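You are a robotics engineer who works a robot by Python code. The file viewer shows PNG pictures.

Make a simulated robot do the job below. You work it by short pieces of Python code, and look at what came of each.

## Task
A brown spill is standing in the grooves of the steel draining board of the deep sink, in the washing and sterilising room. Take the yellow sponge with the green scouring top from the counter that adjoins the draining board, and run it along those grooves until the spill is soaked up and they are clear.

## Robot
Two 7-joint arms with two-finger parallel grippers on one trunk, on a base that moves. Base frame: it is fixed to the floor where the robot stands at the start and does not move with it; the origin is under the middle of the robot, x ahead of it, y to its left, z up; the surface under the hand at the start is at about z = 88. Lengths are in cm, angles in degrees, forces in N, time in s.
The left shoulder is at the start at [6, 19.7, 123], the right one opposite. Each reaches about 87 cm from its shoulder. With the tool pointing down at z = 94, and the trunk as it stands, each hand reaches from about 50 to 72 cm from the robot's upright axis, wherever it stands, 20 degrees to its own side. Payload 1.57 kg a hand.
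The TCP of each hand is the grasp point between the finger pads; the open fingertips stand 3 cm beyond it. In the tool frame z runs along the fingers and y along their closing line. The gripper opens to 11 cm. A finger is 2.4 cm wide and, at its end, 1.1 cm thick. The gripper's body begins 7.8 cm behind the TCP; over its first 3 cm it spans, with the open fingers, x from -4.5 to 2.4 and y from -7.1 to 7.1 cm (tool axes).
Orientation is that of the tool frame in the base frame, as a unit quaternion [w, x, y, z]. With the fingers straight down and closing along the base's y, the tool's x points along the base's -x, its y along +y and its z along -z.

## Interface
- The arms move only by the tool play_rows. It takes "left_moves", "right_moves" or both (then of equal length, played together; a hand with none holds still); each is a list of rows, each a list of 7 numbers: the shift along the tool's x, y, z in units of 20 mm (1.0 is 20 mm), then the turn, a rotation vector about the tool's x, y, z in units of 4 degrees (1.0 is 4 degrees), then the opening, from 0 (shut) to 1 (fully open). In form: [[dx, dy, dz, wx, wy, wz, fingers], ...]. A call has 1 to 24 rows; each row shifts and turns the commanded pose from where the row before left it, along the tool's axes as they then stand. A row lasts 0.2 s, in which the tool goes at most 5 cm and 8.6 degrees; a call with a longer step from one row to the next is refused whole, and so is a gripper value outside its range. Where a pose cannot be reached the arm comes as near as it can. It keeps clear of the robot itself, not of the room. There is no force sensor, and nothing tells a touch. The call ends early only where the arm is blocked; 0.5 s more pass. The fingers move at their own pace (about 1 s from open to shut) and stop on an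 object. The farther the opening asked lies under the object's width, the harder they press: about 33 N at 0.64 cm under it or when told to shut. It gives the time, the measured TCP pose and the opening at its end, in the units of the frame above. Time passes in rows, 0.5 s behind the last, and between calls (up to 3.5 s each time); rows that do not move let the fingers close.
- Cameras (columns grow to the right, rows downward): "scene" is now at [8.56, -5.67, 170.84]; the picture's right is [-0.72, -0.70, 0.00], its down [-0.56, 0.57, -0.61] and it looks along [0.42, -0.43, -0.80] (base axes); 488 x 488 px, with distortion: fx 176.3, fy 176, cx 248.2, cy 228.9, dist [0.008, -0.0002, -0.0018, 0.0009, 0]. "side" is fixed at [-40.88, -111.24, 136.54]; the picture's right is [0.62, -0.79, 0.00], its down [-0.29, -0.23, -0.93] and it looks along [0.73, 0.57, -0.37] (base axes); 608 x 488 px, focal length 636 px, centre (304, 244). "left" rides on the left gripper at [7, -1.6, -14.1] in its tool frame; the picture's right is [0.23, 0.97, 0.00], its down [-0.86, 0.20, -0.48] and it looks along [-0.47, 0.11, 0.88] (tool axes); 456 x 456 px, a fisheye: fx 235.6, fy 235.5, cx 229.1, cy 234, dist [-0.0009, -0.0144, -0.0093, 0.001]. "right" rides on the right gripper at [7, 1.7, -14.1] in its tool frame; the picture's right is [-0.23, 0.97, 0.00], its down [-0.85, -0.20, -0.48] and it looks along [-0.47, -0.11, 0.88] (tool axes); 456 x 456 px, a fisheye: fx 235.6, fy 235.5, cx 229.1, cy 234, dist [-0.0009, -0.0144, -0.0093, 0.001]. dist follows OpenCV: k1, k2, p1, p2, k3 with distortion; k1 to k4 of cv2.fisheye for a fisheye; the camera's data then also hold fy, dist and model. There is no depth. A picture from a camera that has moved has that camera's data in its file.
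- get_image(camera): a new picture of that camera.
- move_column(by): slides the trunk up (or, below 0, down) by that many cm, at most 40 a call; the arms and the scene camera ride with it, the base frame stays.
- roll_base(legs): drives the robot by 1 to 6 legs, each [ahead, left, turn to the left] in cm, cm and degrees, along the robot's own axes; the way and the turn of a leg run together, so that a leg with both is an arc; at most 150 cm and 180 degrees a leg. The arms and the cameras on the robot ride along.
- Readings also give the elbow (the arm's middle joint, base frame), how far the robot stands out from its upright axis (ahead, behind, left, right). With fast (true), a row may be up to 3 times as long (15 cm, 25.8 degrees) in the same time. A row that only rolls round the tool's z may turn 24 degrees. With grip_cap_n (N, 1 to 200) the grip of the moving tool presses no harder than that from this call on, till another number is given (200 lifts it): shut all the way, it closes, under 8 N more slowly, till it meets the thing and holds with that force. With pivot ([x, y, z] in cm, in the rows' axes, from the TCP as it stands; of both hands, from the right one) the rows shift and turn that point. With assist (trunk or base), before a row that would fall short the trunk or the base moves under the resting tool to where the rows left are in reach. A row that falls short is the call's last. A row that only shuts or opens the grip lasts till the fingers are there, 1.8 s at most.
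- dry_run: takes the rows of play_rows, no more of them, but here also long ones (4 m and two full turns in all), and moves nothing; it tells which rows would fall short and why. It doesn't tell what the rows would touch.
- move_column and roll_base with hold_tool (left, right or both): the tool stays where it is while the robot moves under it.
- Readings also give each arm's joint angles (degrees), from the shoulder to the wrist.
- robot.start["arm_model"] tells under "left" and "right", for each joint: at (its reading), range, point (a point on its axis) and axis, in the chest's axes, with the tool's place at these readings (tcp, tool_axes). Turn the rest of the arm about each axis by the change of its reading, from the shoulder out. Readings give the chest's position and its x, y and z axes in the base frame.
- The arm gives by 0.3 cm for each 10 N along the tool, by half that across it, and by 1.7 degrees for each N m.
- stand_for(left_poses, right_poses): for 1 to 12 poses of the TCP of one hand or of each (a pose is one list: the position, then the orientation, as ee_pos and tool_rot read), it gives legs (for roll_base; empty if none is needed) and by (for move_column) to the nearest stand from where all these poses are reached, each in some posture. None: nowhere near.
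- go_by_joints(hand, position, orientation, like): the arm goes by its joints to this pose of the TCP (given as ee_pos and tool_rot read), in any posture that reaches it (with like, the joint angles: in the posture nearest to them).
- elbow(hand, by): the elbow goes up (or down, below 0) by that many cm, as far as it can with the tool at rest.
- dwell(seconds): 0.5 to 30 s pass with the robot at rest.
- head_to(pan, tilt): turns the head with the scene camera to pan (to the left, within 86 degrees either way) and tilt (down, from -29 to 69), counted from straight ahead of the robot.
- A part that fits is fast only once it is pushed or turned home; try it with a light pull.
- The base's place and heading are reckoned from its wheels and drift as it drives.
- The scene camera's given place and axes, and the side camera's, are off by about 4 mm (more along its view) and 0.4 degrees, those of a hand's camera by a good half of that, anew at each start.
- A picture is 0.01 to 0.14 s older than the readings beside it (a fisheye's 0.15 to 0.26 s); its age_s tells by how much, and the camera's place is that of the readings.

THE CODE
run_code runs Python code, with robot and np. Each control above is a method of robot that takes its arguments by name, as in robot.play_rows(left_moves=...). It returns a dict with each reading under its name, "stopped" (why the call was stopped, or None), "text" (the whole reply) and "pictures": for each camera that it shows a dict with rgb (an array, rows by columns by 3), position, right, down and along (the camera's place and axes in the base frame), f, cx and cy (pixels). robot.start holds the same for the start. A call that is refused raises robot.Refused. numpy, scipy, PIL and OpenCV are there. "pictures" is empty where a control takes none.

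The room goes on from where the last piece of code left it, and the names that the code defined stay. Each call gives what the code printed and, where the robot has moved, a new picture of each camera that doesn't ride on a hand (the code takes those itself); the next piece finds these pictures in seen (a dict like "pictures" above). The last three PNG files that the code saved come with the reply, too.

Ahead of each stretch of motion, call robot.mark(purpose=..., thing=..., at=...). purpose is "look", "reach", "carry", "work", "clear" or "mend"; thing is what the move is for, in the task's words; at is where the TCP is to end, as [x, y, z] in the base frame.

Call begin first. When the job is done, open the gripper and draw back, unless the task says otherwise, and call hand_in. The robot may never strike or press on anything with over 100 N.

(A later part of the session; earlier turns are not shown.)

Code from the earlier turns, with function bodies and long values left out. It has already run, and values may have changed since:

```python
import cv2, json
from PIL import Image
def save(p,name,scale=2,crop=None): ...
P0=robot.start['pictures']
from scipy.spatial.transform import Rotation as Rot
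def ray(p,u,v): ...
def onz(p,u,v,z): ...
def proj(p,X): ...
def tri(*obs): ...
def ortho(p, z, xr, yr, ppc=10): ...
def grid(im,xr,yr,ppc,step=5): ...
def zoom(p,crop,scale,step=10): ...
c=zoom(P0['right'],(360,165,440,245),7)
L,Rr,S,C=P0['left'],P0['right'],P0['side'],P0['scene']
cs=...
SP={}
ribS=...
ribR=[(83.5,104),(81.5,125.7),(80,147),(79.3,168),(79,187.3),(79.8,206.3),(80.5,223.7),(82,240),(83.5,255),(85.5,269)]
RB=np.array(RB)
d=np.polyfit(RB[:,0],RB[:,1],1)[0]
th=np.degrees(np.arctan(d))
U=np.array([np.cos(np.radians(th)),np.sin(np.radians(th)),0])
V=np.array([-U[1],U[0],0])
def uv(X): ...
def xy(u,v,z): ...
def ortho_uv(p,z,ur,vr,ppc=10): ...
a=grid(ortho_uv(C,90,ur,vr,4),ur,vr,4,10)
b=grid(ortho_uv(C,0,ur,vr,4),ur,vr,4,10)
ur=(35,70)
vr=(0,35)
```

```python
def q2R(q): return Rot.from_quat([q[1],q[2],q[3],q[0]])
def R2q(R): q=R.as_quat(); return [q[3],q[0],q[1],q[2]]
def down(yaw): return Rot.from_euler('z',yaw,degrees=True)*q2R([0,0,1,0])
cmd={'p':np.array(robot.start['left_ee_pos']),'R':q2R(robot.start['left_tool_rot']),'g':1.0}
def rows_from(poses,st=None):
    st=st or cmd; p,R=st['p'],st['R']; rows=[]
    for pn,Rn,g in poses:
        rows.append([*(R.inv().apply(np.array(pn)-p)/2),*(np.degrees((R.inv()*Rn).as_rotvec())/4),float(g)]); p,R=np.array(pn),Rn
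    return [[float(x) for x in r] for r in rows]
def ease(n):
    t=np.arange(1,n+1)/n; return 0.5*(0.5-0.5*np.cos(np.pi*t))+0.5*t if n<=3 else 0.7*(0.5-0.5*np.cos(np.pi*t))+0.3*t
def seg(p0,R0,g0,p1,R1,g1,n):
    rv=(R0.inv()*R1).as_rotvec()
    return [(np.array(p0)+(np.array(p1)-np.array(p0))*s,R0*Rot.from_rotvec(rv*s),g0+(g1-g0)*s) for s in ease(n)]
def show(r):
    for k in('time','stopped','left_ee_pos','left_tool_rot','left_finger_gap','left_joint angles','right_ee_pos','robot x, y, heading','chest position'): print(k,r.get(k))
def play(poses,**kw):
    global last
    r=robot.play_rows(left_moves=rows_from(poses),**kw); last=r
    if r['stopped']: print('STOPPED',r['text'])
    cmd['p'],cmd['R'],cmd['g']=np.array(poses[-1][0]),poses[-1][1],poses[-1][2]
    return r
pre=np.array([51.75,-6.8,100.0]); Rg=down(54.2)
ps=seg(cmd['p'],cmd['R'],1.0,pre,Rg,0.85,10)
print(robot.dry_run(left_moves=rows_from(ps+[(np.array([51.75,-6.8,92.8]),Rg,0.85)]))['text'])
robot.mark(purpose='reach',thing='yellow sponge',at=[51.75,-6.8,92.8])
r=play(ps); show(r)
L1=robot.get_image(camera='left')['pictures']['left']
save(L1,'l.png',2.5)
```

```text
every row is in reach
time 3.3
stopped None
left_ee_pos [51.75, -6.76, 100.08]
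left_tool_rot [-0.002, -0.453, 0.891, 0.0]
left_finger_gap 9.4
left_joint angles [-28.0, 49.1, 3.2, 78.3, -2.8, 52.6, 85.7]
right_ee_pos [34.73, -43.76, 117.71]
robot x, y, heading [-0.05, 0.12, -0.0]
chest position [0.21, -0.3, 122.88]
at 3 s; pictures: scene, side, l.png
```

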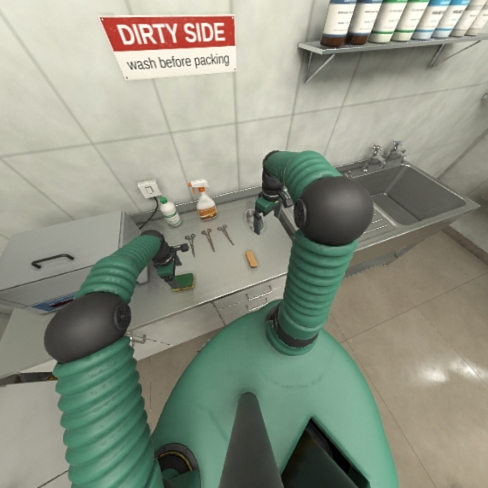

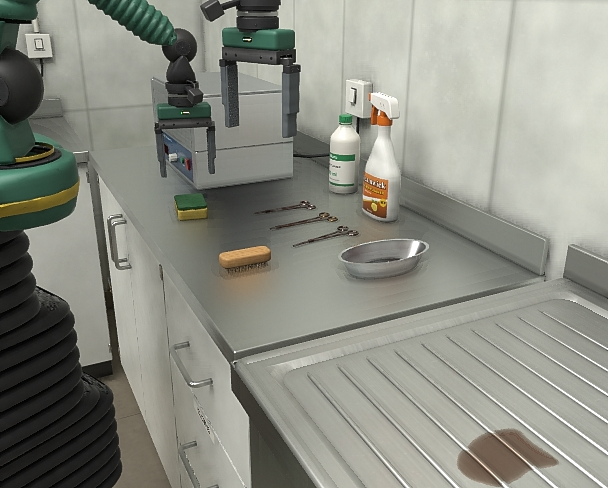

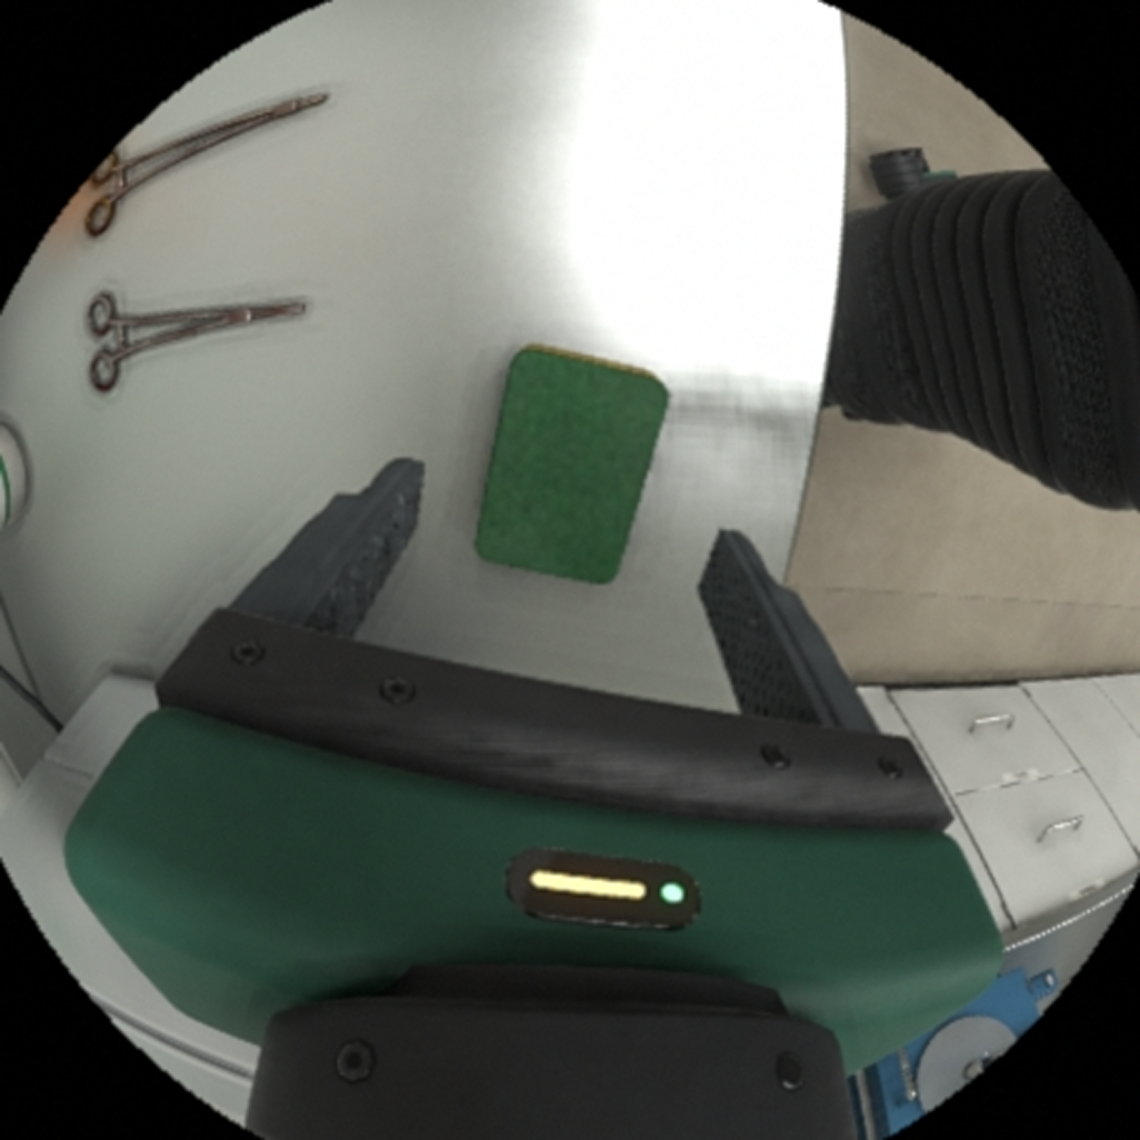

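```python
def greenrect(p,z,ctr):
    im=np.asarray(p['rgb']).astype(np.float32)
    ur=(ctr[0]-9,ctr[0]+9);vr=(ctr[1]-9,ctr[1]+9);ppc=30
    o=ortho_uv(p,z,ur,vr,ppc).astype(np.float32)
    m=((o[...,1]-o[...,0])>20).astype(np.uint8)
    n,lab,st,cen=cv2.connectedComponentsWithStats(m); k=1+np.argmax(st[1:,4])
    pts=np.argwhere(lab==k).astype(np.float32)
    P=np.stack([ur[1]-pts[:,0]/ppc,vr[1]-pts[:,1]/ppc],1).astype(np.float32)
    return cv2.minAreaRect(P),len(P)/ppc**2
for z in (90.5,91,91.5,92,92.5):
    print(z,[ (np.round(a[0],2),np.round(a[1],2),round(a[2],1),round(b,1)) for a,b in (greenrect(L,z,(49.3,17)),greenrect(L1,z,(49.3,17)))])
print('forceps tips',tri((L,176/2.5-.3,407/2.5-.3),(S,293,246)),tri((L,271/2.5-.3,477/2.5-.3),(L1,328/2.5-.3,97/2.5-.3),(S,270,229)))
print(uv(cmd['p']))
S1=seen['side']
Image.fromarray(zoom(S1,(140,110,240,230),8)).save('z.png')
for nm,dy in(('a',4.7+.55),('b',-4.7-.55)):
    t=np.array(last['left_ee_pos'])+q2R(last['left_tool_rot']).apply([0,dy,3]); print(proj(S1,t),proj(L1,t)*2.5)
```

```text
90.5 [(array([49.75, 17.2 ]), array([9.51, 6.45]), 80.2, 59.5), (array([49.54, 17.39]), array([9.63, 6.56]), 80.1, 61.7)]
91 [(array([49.58, 17.09]), array([9.38, 6.36]), 80.2, 57.9), (array([49.54, 17.23]), array([9.42, 6.42]), 80.0, 59.1)]
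91.5 [(array([49.41, 17.  ]), array([9.27, 6.28]), 80.2, 56.4), (array([49.55, 17.08]), array([9.22, 6.29]), 80.1, 56.7)]
92 [(array([49.25, 16.91]), array([9.14, 6.21]), 80.1, 54.9), (array([49.55, 16.92]), array([9.02, 6.15]), 80.0, 54.2)]
92.5 [(array([49.08, 16.81]), array([9.01, 6.12]), 80.1, 53.4), (array([49.55, 16.76]), array([8.82, 6.01]), 80.1, 51.8)]
forceps tips (array([ 50.19, -37.23,  89.18]), [0.1614368956590999, 0.16143689565910546]) (array([ 54.61, -27.46,  89.3 ]), [0.09817136269708736, 0.12688957019833236, 0.08663689012421212])
[ 49.34  17.03 100.  ]
[[166.54 182.09]] [[724.06 559.12]]
[[213.86 178.59]] [[412.42 492.15]]
at 3 s; pictures: z.png
```

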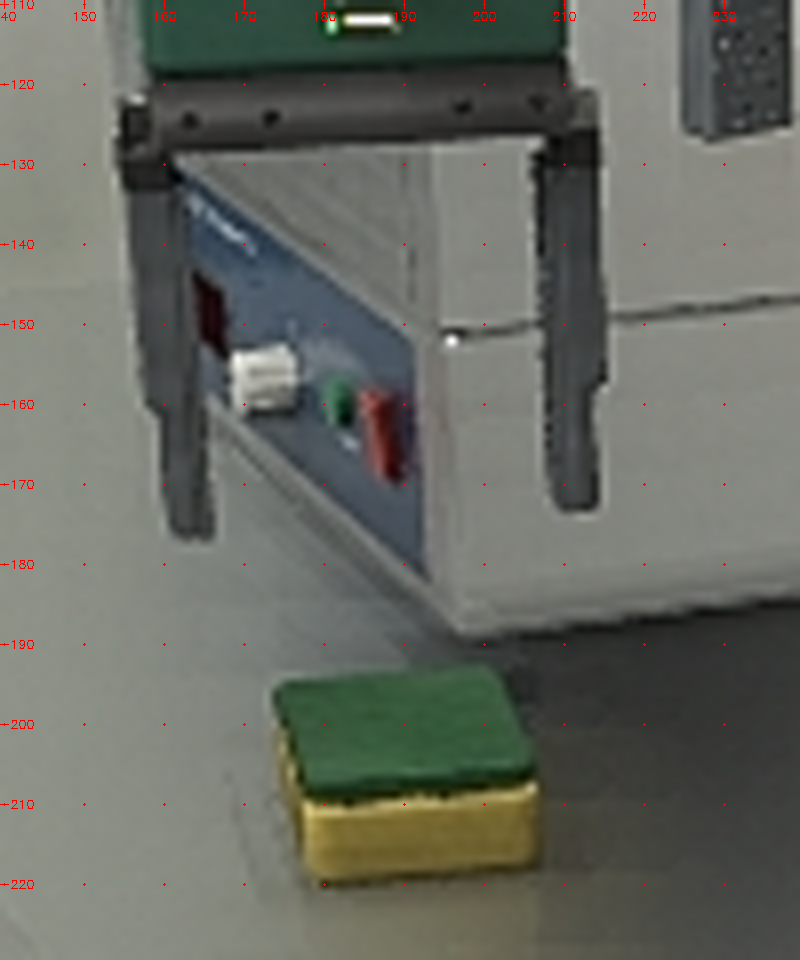

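```python
im=zoom(S,(115,85,310,150),7)
for h in('left','right'):
    p=np.array(robot.start[h+'_ee_pos']);R=q2R(robot.start[h+'_tool_rot'])
    for s in(1,-1):
        c=[p+R.apply([dx,s*(5.5+dy),3]) for dx,dy in((1.2,0),(1.2,1.1),(-1.2,1.1),(-1.2,0))]
        q=proj(S,c); print(h,s,q.mean(0))
        cv2.polylines(im,[((q-[115,85]+.5)*7).astype(np.int32)],True,(255,255,0),1)
Image.fromarray(im).save('z.png')
def tips_on(pic,r,h,crop,sc):
    im=zoom(pic,crop,sc); p=np.array(r[h+'_ee_pos']);R=q2R(r[h+'_tool_rot']);g=r[h+'_finger_gap']/2
    for s in(1,-1):
        c=[p+R.apply([dx,s*(g+dy),3]) for dx,dy in((1.2,0),(1.2,1.1),(-1.2,1.1),(-1.2,0))]
        q=proj(pic,c); cv2.polylines(im,[((q-crop[:2]+.5)*sc).astype(np.int32)],True,(255,255,0),1)
    return im
Image.fromarray(np.vstack([tips_on(L1,last,'left',(130,130,330,260),6),tips_on(Rr,robot.start,'right',(130,160,330,260),6)])).save('z2.png')
```

```text
left 1 [139.6  117.42]
left -1 [177.95 124.5 ]
right 1 [235.06 132.08]
right -1 [291.78 142.19]
at 3 s; pictures: z.png, z2.png
```

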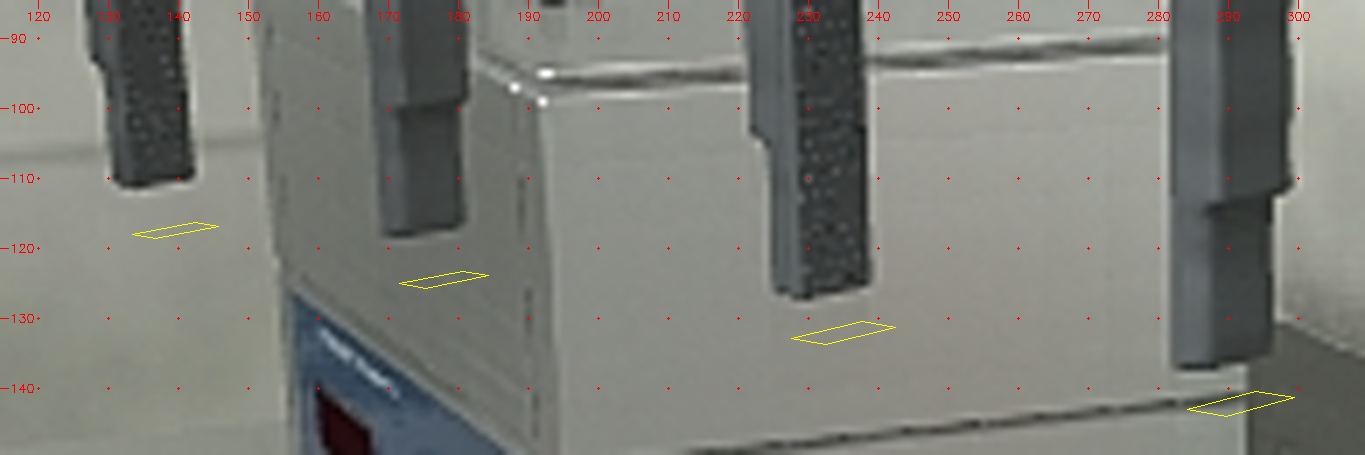

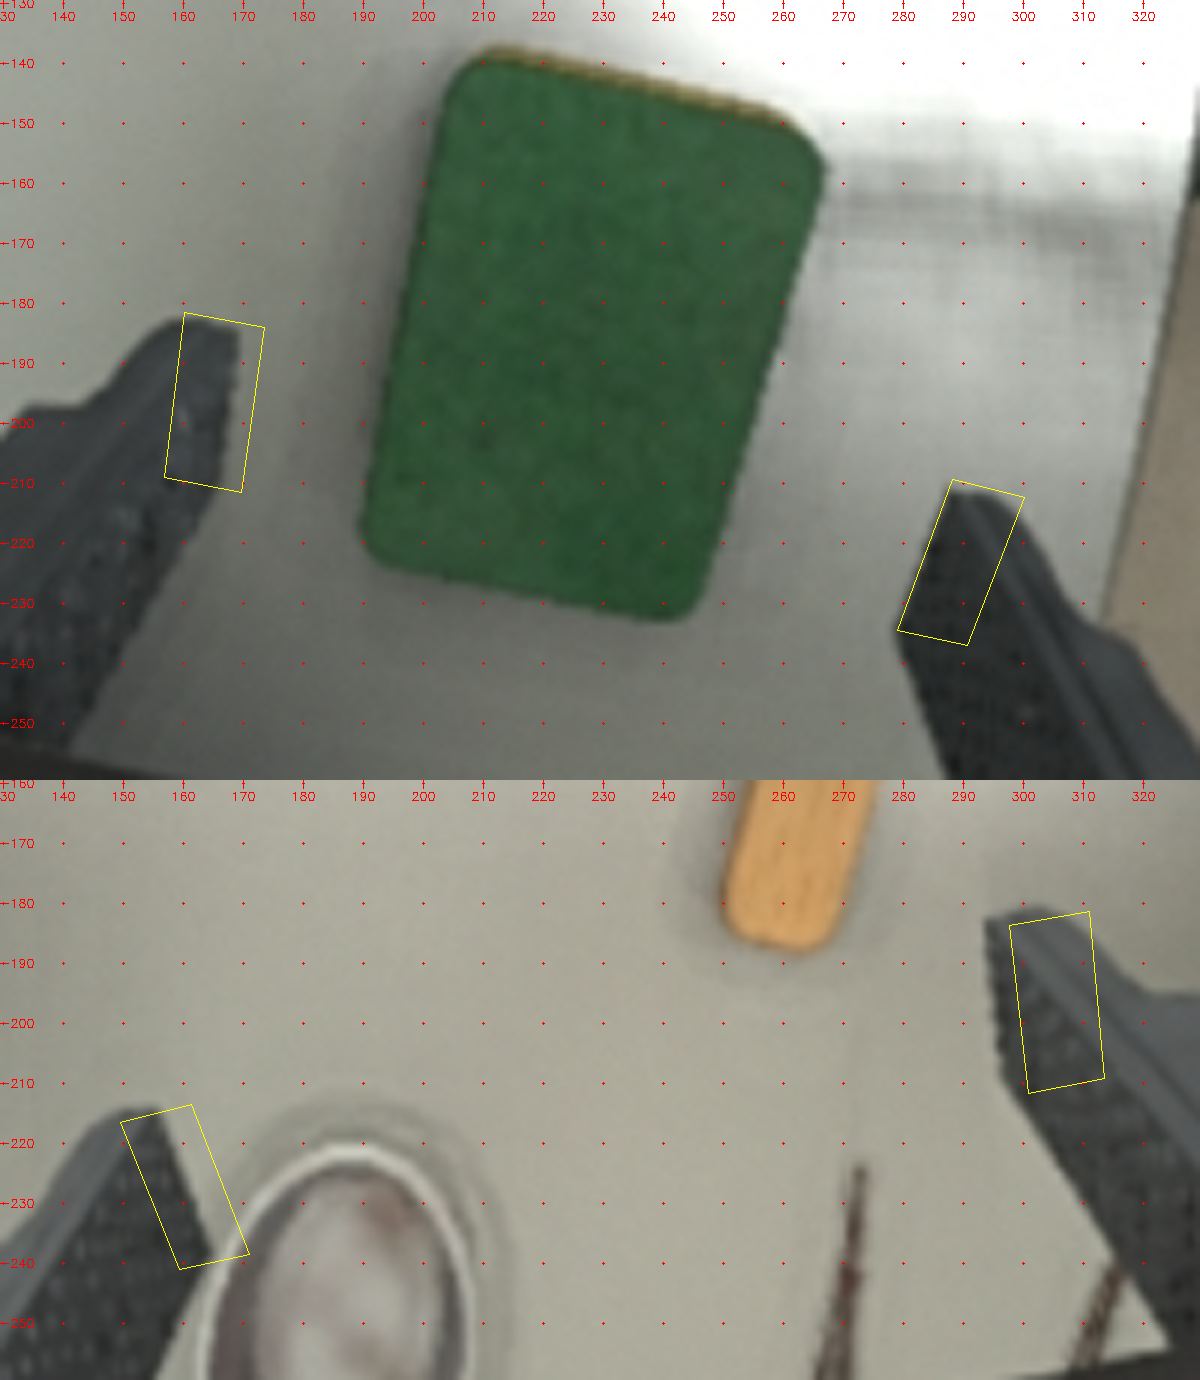

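```python
from scipy.optimize import least_squares
def corr(p,e):
    B=np.stack([p['right'],p['down'],p['along']],1).astype(float)
    q=dict(p); q['position']=np.array(p['position'])+B@e[:3]
    B2=B@Rot.from_rotvec(np.radians(e[3:6])).as_matrix()
    q['right'],q['down'],q['along']=B2.T
    return q
cams=['side','left','right','scene']
sig={'side':[.4,.4,.8,.4,.4,.4],'scene':[.4,.4,.8,.4,.4,.4],'left':[.25,.25,.4,.25,.25,.25],'right':[.25,.25,.4,.25,.25,.25]}
def tp(r,h,v): return np.array(r[h+'_ee_pos'])+q2R(r[h+'_tool_rot']).apply(v)
st=robot.start; r1=last
known=[('side',S,tp(st,'left',[0,6.05,3]),(136.3,110.2)),('side',S,tp(st,'left',[0,-6.05,3]),(175,117.2)),
('side',S,tp(st,'right',[0,6.05,3]),(232,125.8)),('side',S,tp(st,'right',[0,-6.05,3]),(289,135.7)),
('side',S,tp(r1,'left',[0,5.25,3]),(163.4,175.5)),('side',S,tp(r1,'left',[0,-5.25,3]),(211.2,171.8)),
('left',L1,tp(r1,'left',[1.2,-4.7,3]),(169.5,184.5)),('left',L1,tp(r1,'left',[-1.2,-4.7,3]),(166,211.5)),
('left',L1,tp(r1,'left',[1.2,4.7,3]),(287.7,211)),('left',L1,tp(r1,'left',[-1.2,4.7,3]),(278.7,235)),
('right',Rr,tp(st,'right',[1.2,-5.5,3]),(156,214)),('right',Rr,tp(st,'right',[-1.2,-5.5,3]),(165,238.5)),
('right',Rr,tp(st,'right',[1.2,5.5,3]),(293.3,182.5)),('right',Rr,tp(st,'right',[-1.2,5.5,3]),(296.5,210))]
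nm=lambda p:'side' if p is S else 'right' if p is Rr else 'scene' if p is C else 'left'
tracks={k:[(nm(p),p,(a,b)) for p,a,b in o] for k,o in cs.items()}
for k,q in dict(nearR=(269.5,151.5),farR=(204.5,137.8),farL=(188.2,223.3),nearL=(245,234.6)).items(): tracks[k].append(('left',L1,q))
for i,(s,r_) in enumerate(zip(ribS,ribR)): tracks[f'rib{i}']=[('side',S,s),('right',Rr,r_)]
tracks['cc']=[('side',S,(234.5,352)),('right',Rr,(140.5,76.3))]
tracks['f2']=[('left',L,(108.1,190.5)),('left',L1,(130.9,38.5)),('side',S,(270,229))]
tracks['f3']=[('left',L,(70.1,162.5)),('side',S,(293,246)),('right',Rr,(273,223.5))]
for i,(s,r_) in enumerate([((558,462),(7.5,172)),((466,450),(18.5,145.5)),((493,432),(20.7,163)),((504,484),(7.5,145)),((532,469),(7.7,161.5))]): tracks[f'sp{i}']=[('side',S,s),('right',Rr,r_)]
def bundle():
    keys=list(tracks); X0=np.array([tri(*[(p,*q) for c,p,q in tracks[k]])[0] for k in keys])
    def res(x):
        E={c:x[6*i:6*i+6] for i,c in enumerate(cams)}; X=x[24:].reshape(-1,3); o=[]
        for c in cams: o+=list(E[c]/sig[c])
        for c,p,P,q in known: o+=list((proj(corr(p,E[c]),P)[0]-q)/(0.7 if c=='side' else 1.2))
        for k,P in zip(keys,X):
            for c,p,q in tracks[k]: o+=list((proj(corr(p,E[c]),P)[0]-q)/0.7)
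        return np.array(o)
    s=least_squares(res,np.r_[np.zeros(24),X0.ravel()],loss='soft_l1')
    E={c:s.x[6*i:6*i+6] for i,c in enumerate(cams)}
    print(E,'rms',np.sqrt(np.mean(s.fun**2)))
    for k,P in zip(keys,s.x[24:].reshape(-1,3)): print(k,P,uv(P))
    return E
E=bundle()
for z in (90.5,91,91.5):
    print(z,[ (np.round(a[0],2),np.round(a[1],2),round(a[2],1),round(b,1)) for a,b in (greenrect(corr(L,E['left']),z,(49.3,17)),greenrect(corr(L1,E['left']),z,(49.3,17)))])
```

```text
{'side': array([ 0.22, -0.21,  0.57, -0.65,  0.11, -0.01]), 'left': array([ 0.15, -0.04,  0.36,  0.13,  0.03, -0.19]), 'right': array([0.38, 0.02, 0.19, 0.03, 0.1 , 0.08]), 'scene': array([ 0.12, -0.04,  0.39,  0.1 ,  0.27, -0.03])} rms 0.45969562117640167
nearR [46.46 -8.69 90.98] [45.45 12.97 90.98]
farR [ 51.75 -12.36  90.86] [51.82 12.06 90.86]
farL [57.32 -4.71 90.9 ] [53.39 21.38 90.9 ]
nearL [52.02 -1.01 90.98] [47.   22.33 90.98]
rib0 [ 15.67 -68.09  89.27] [ 44.43 -53.92  89.27]
rib1 [ 19.78 -70.06  89.08] [ 48.99 -53.85  89.08]
rib2 [ 23.83 -72.06  89.  ] [ 53.5  -53.83  89.  ]
rib3 [ 27.89 -74.02  88.96] [ 58.01 -53.77  88.96]
rib4 [ 31.82 -76.03  89.03] [ 62.43 -53.81  89.03]
rib5 [ 35.9  -78.    88.99] [ 66.96 -53.75  88.99]
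rib6 [ 39.83 -80.03  89.01] [ 71.38 -53.81  89.01]
rib7 [ 43.88 -82.06  89.  ] [ 75.91 -53.82  89.  ]
rib8 [ 47.86 -84.12  89.  ] [ 80.39 -53.88  89.  ]
rib9 [ 51.88 -86.04  89.07] [ 84.84 -53.81  89.07]
cc [ 15.14 -55.52  87.82] [ 38.34 -42.91  87.82]
f2 [ 54.9  -27.84  87.93] [61.55 -0.39 87.93]
f3 [ 50.54 -37.69  87.96] [ 62.05 -11.15  87.96]
sp0 [ 18.68 -99.45  89.39] [ 61.14 -80.64  89.39]
sp1 [ 14.54 -90.92  89.31] [ 53.62 -74.85  89.31]
sp2 [ 19.16 -92.06  89.35] [ 58.26 -73.81  89.35]
sp3 [ 12.08 -96.14  89.35] [ 53.75 -80.62  89.35]
sp4 [ 16.02 -97.64  89.34] [ 57.95 -80.2   89.34]
90.5 [(array([49.58, 17.27]), array([9.41, 6.4 ]), 80.4, 58.3), (array([49.39, 17.36]), array([9.48, 6.47]), 80.3, 59.8)]
91 [(array([49.41, 17.19]), array([9.29, 6.3 ]), 80.4, 56.8), (array([49.39, 17.2 ]), array([9.29, 6.33]), 80.3, 57.3)]
91.5 [(array([49.25, 17.09]), array([9.17, 6.22]), 80.4, 55.3), (array([49.4 , 17.04]), array([9.07, 6.19]), 80.1, 54.9)]
at 3 s; pictures: none, as the robot has not moved
```

```python
G=xy(49.4,17.2,92.0); Rg=down(53.8); print(G)
robot.mark(purpose='reach',thing='yellow sponge',at=[float(x) for x in G])
ps=seg(cmd['p'],cmd['R'],0.85,G,Rg,0.75,5)
ps+=[(G,Rg,0.0)]
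r=play(ps,grip_cap_n=20); show(r)
L2=robot.get_image(camera='left')['pictures']['left']
save(L2,'l.png',2)
S2=robot.get_image(camera='side')['pictures']['side']
Image.fromarray(zoom(S2,(140,140,240,240),8)).save('z.png')
```

```text
[51.88 -6.67 92.  ]
time 7.6
stopped None
left_ee_pos [51.87, -6.66, 92.44]
left_tool_rot [-0.002, -0.454, 0.891, -0.002]
left_finger_gap 3.05
left_joint angles [-28.2, 58.3, 2.5, 77.1, -2.6, 44.6, 85.3]
right_ee_pos [34.71, -43.76, 117.71]
robot x, y, heading [-0.05, 0.12, -0.0]
chest position [0.17, -0.3, 122.89]
at 8 s; pictures: scene, side, l.png, z.png
```

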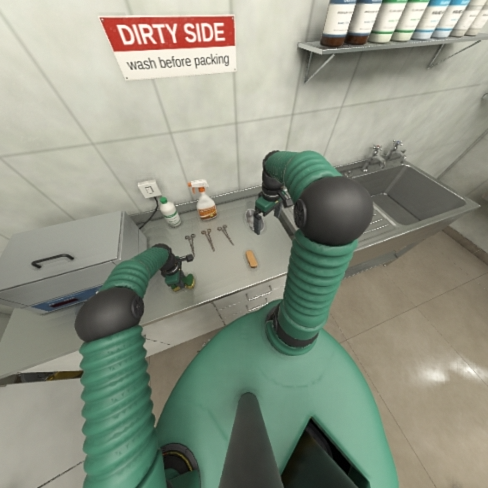

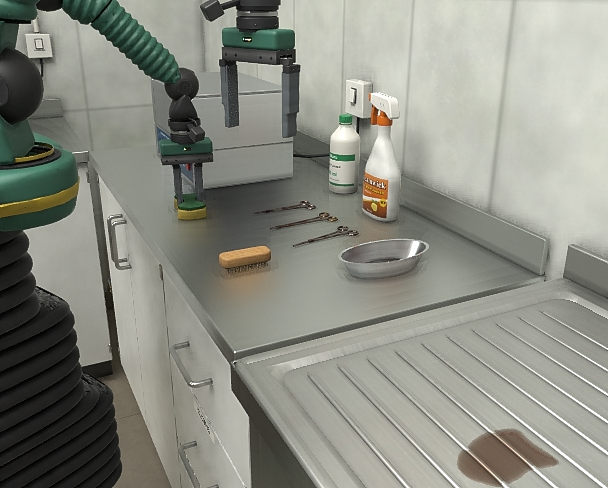

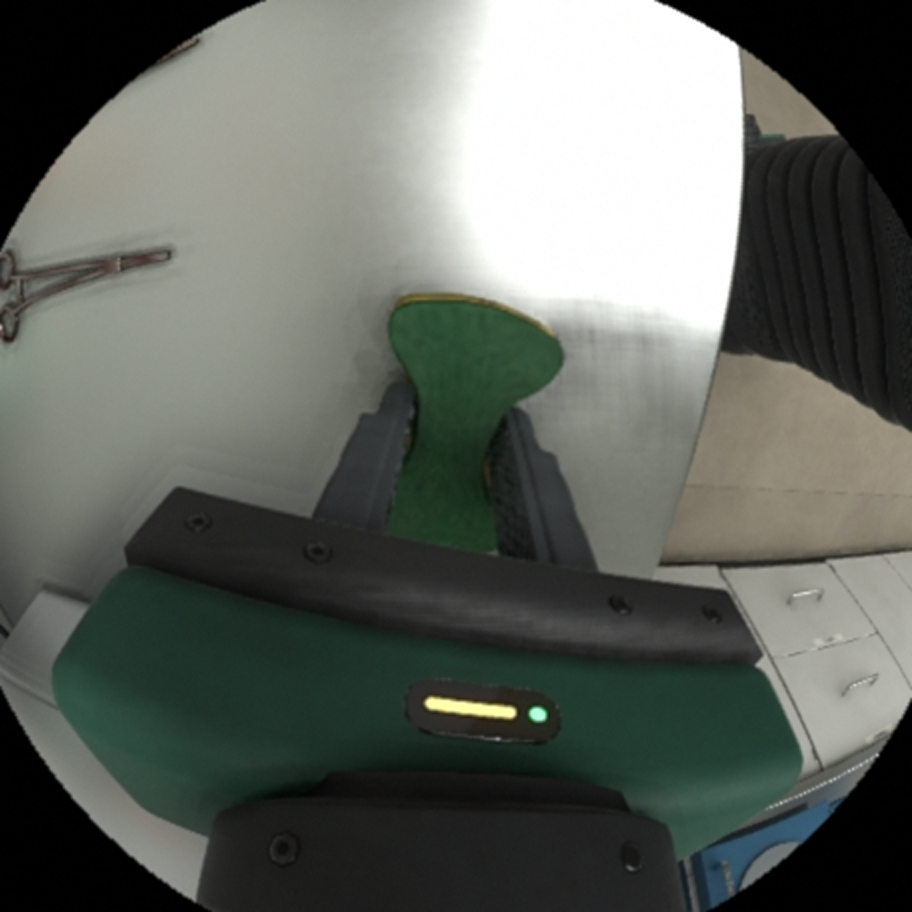

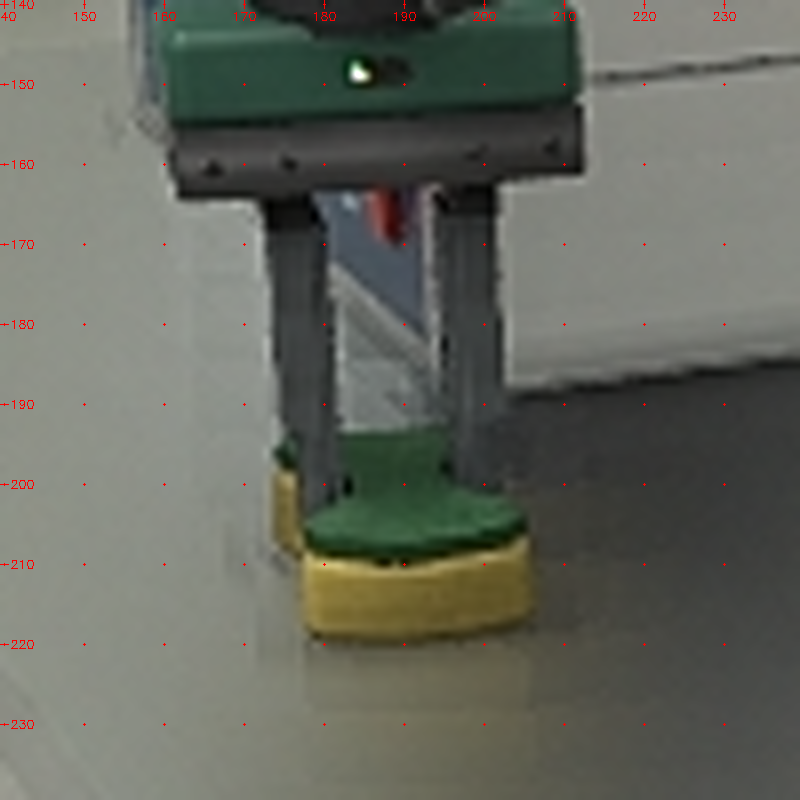

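```python
GW=0.40
robot.mark(purpose='carry',thing='yellow sponge',at=[float(x) for x in xy(54,-88.7,102)])
up=np.array([51.9,-6.7,102.0]); ps=[]
n=10
for i,s in enumerate(ease(n)):
    t=(i+1)/n
    w=np.clip((t-0.2)/0.8,0,1); w=0.6*w+0.4*(0.5-0.5*np.cos(np.pi*w))
    ps.append((G+(up-G)*s,down(53.8*(1-w)),GW))
rows=np.array(rows_from(ps)); print(np.abs(rows).max(0))
r=play(ps); show(r)
L3=robot.get_image(camera='left')['pictures']['left']
save(L3,'l.png',2)
S3=robot.get_image(camera='side')['pictures']['side']
Image.fromarray(zoom(S3,(140,110,240,230),8)).save('z.png')
wp=[[*xy(u,v,93),*R2q(down(th))] for u in(51,61) for v in(-66,-89)]
print(robot.stand_for(left_poses=wp)['text'])
```

```text
[0.   0.   0.69 0.   0.   2.04 0.4 ]
time 9.9
stopped None
left_ee_pos [51.64, -6.46, 102.28]
left_tool_rot [-0.002, 0.001, 1.0, -0.004]
left_finger_gap 4.56
left_joint angles [-20.2, 47.6, 15.0, 78.6, -12.9, 55.3, 37.7]
right_ee_pos [34.74, -43.76, 117.71]
robot x, y, heading [-0.05, 0.12, -0.0]
chest position [0.23, -0.29, 122.88]
legs: [[-30.0, -82.5, 0.0], [0.0, 0.0, -30.0]]
by: 0.0
at 10 s; pictures: scene, side, l.png, z.png
```

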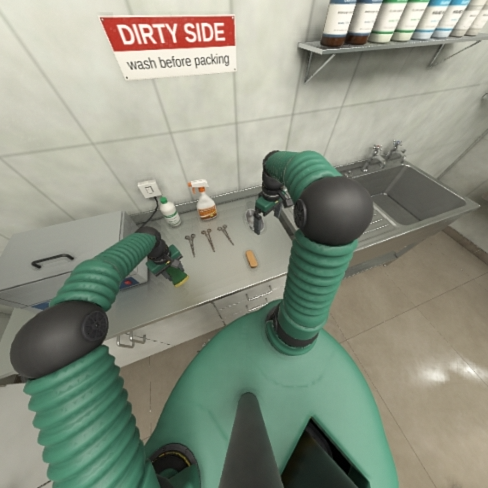

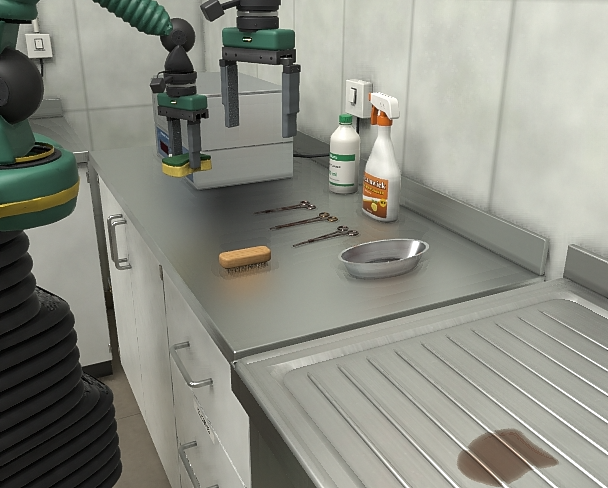

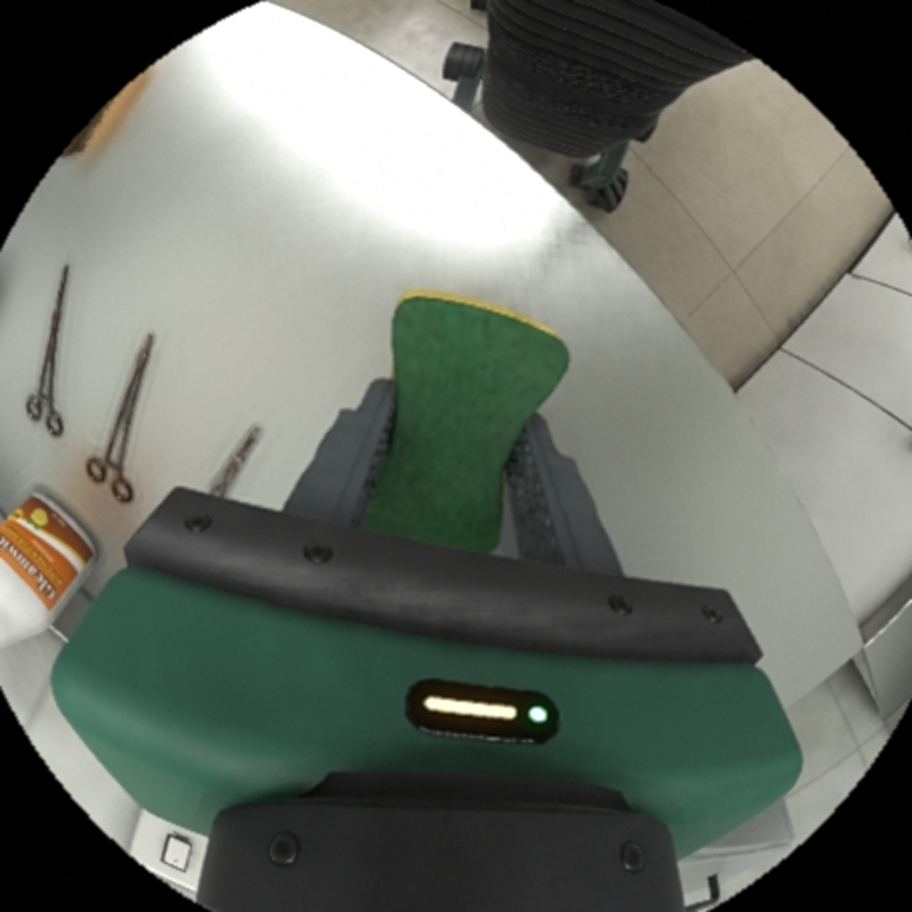

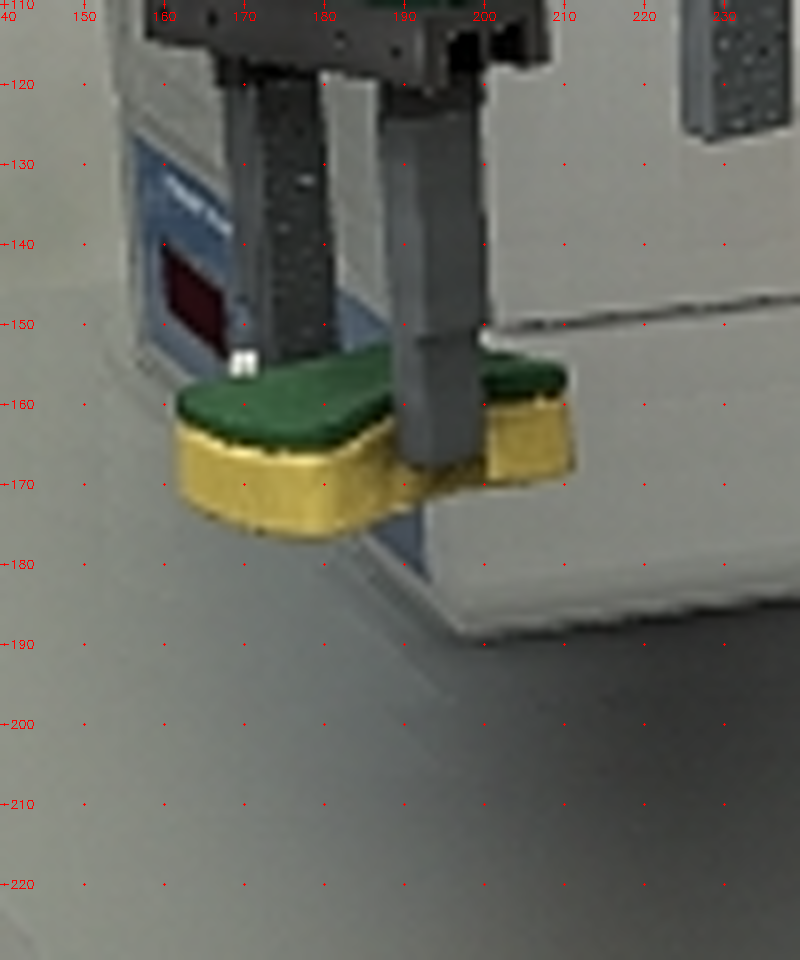

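```python
rr=robot.get_image(camera='side'); print(rr['text'])
robot.mark(purpose='carry',thing='yellow sponge',at=[float(x) for x in xy(54,-88.7,102)])
r=robot.roll_base(legs=[[-3.5,-15,th],[1.0,-67,0]]); last=r
print(r['text'])
print('base uv',uv([*r['robot x, y, heading'][:2],0]),'tcp uv',uv(r['left_ee_pos']))
L4=robot.get_image(camera='left')['pictures']['left']
save(L4,'l.png',2.5)
R4=robot.get_image(camera='right')['pictures']['right']
save(R4,'r.png',2)
```

```text
taken
time: 15.1
left_ee_pos: [9.02, -103.56, 102.21]
left_tool_rot: [-0.001, 0.222, 0.975, -0.003]
left_finger_gap: 4.56
left_joint angles: [-20.1, 47.4, 14.9, 78.9, -13.1, 55.1, 37.9]
left_elbow: [-4.19, -78.94, 141.22]
right_ee_pos: [-22.53, -129.64, 117.83]
right_tool_rot: [-0.001, 0.223, 0.975, 0.0]
right_finger_gap: 11.03
right_joint angles: [44.5, 8.0, 5.1, 109.2, -0.8, 62.8, -39.1]
right_elbow: [-35.0, -103.32, 153.3]
trunk travel left (down, up): [-72.5, 26.5]
robot x, y, heading: [-34.83, -75.35, -25.9]
stands out: [57.2, 32.6, 30.7, 50.6]
chest position: [-34.77, -75.71, 122.97]
chest axes: [[0.9008, -0.4342, -0.0021], [0.4342, 0.9008, 0.0006], [0.0016, -0.0014, 1.0]]
head pan, tilt: [-45.7, 52.6]
base uv [  2.49 -82.97   0.  ] tcp uv [ 54.32 -88.63 102.21]
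at 15 s; pictures: scene, side, l.png, r.png
```

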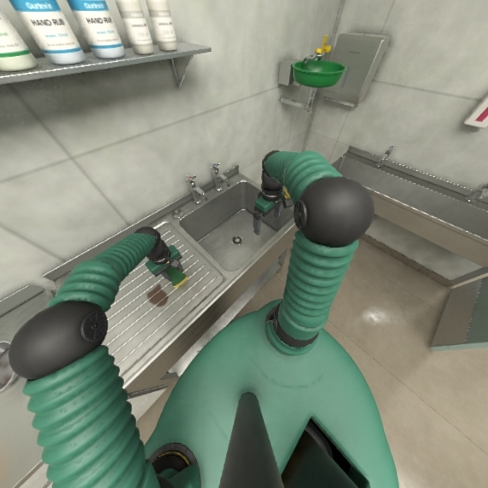

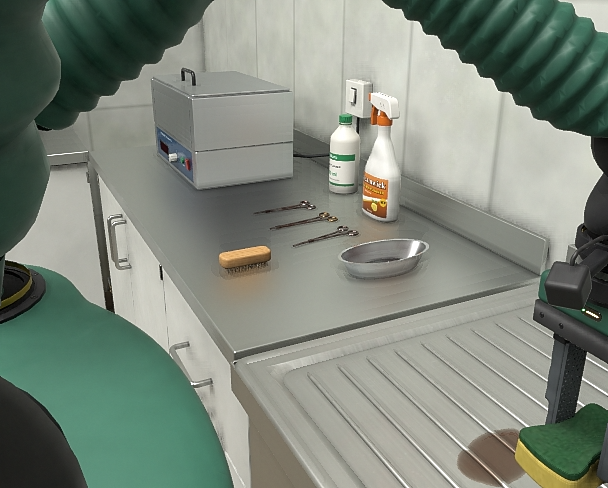

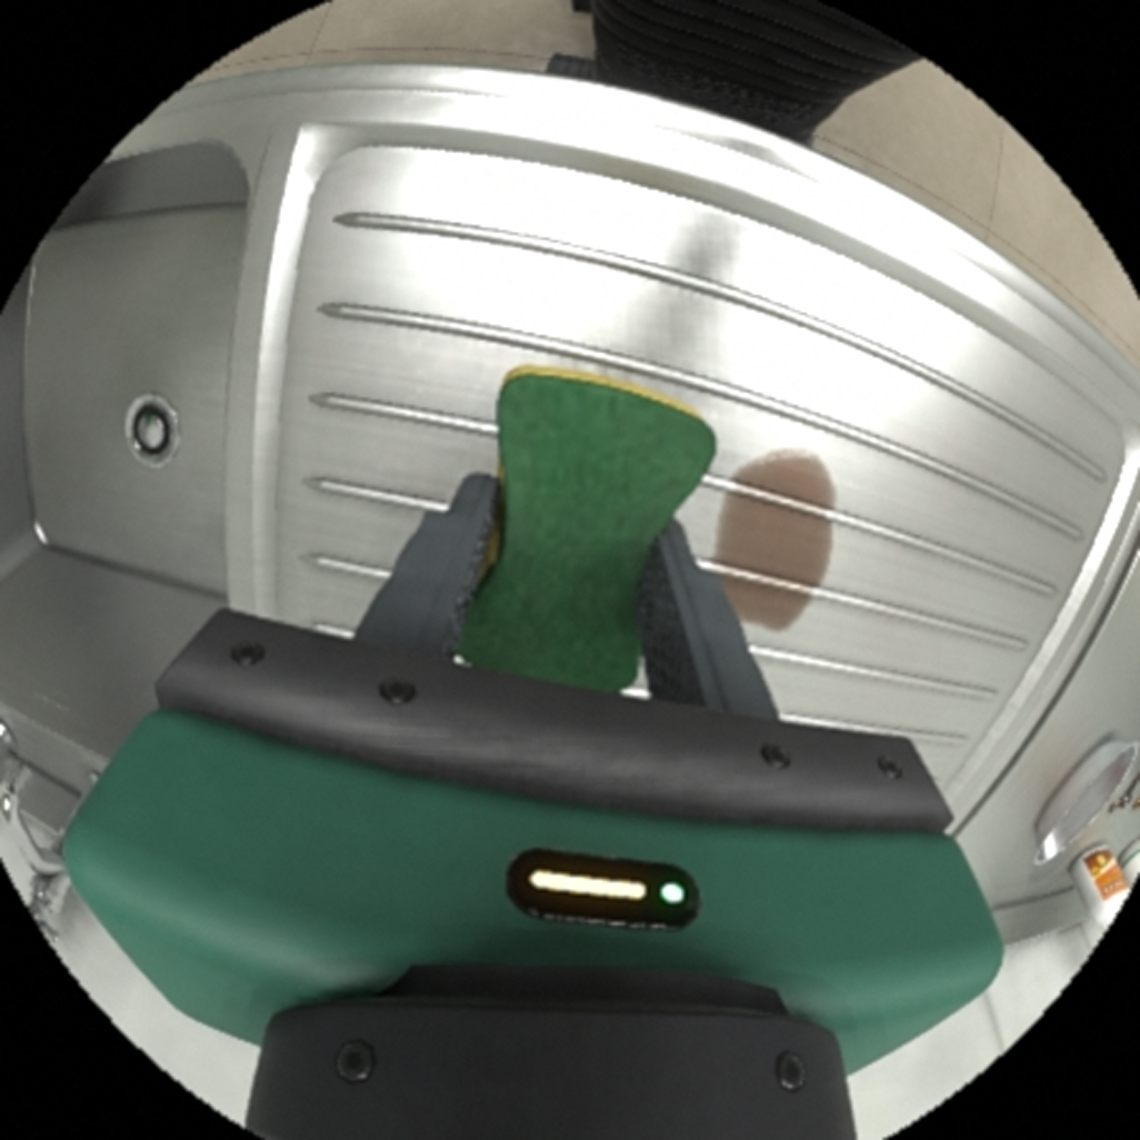

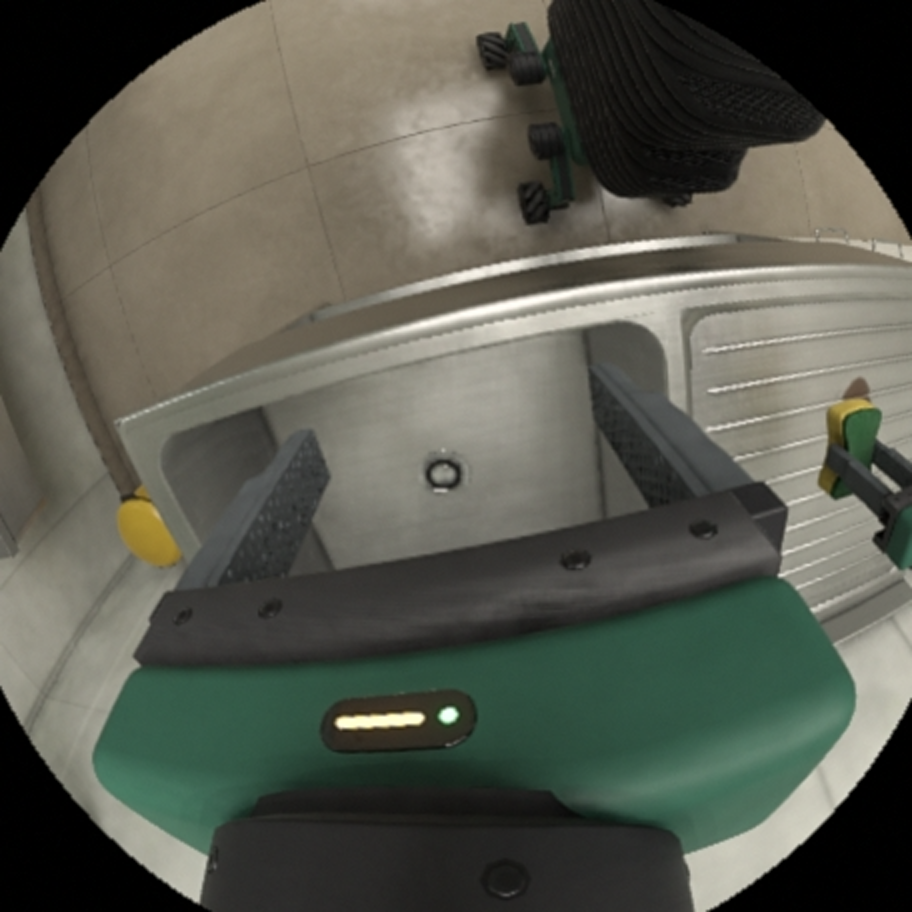

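```python
L4c=corr(L4,E['left']);R4c=corr(R4,E['right']);Sc=corr(S,E['side']);C4=corr(seen['scene'],E['scene'])
ur=(35,75);vr=(-110,-48)
Image.fromarray(np.vstack([grid(ortho_uv(p,89.2,ur,vr,14),ur,vr,14) for p in (L4c,Sc)])).save('o.png')
Image.fromarray(zoom(L4,(100,70,200,270),6)).save('z.png')
Image.fromarray(zoom(R4,(330,140,456,290),8)).save('z2.png')
```

```text
at 15 s; pictures: o.png, z.png, z2.png
```

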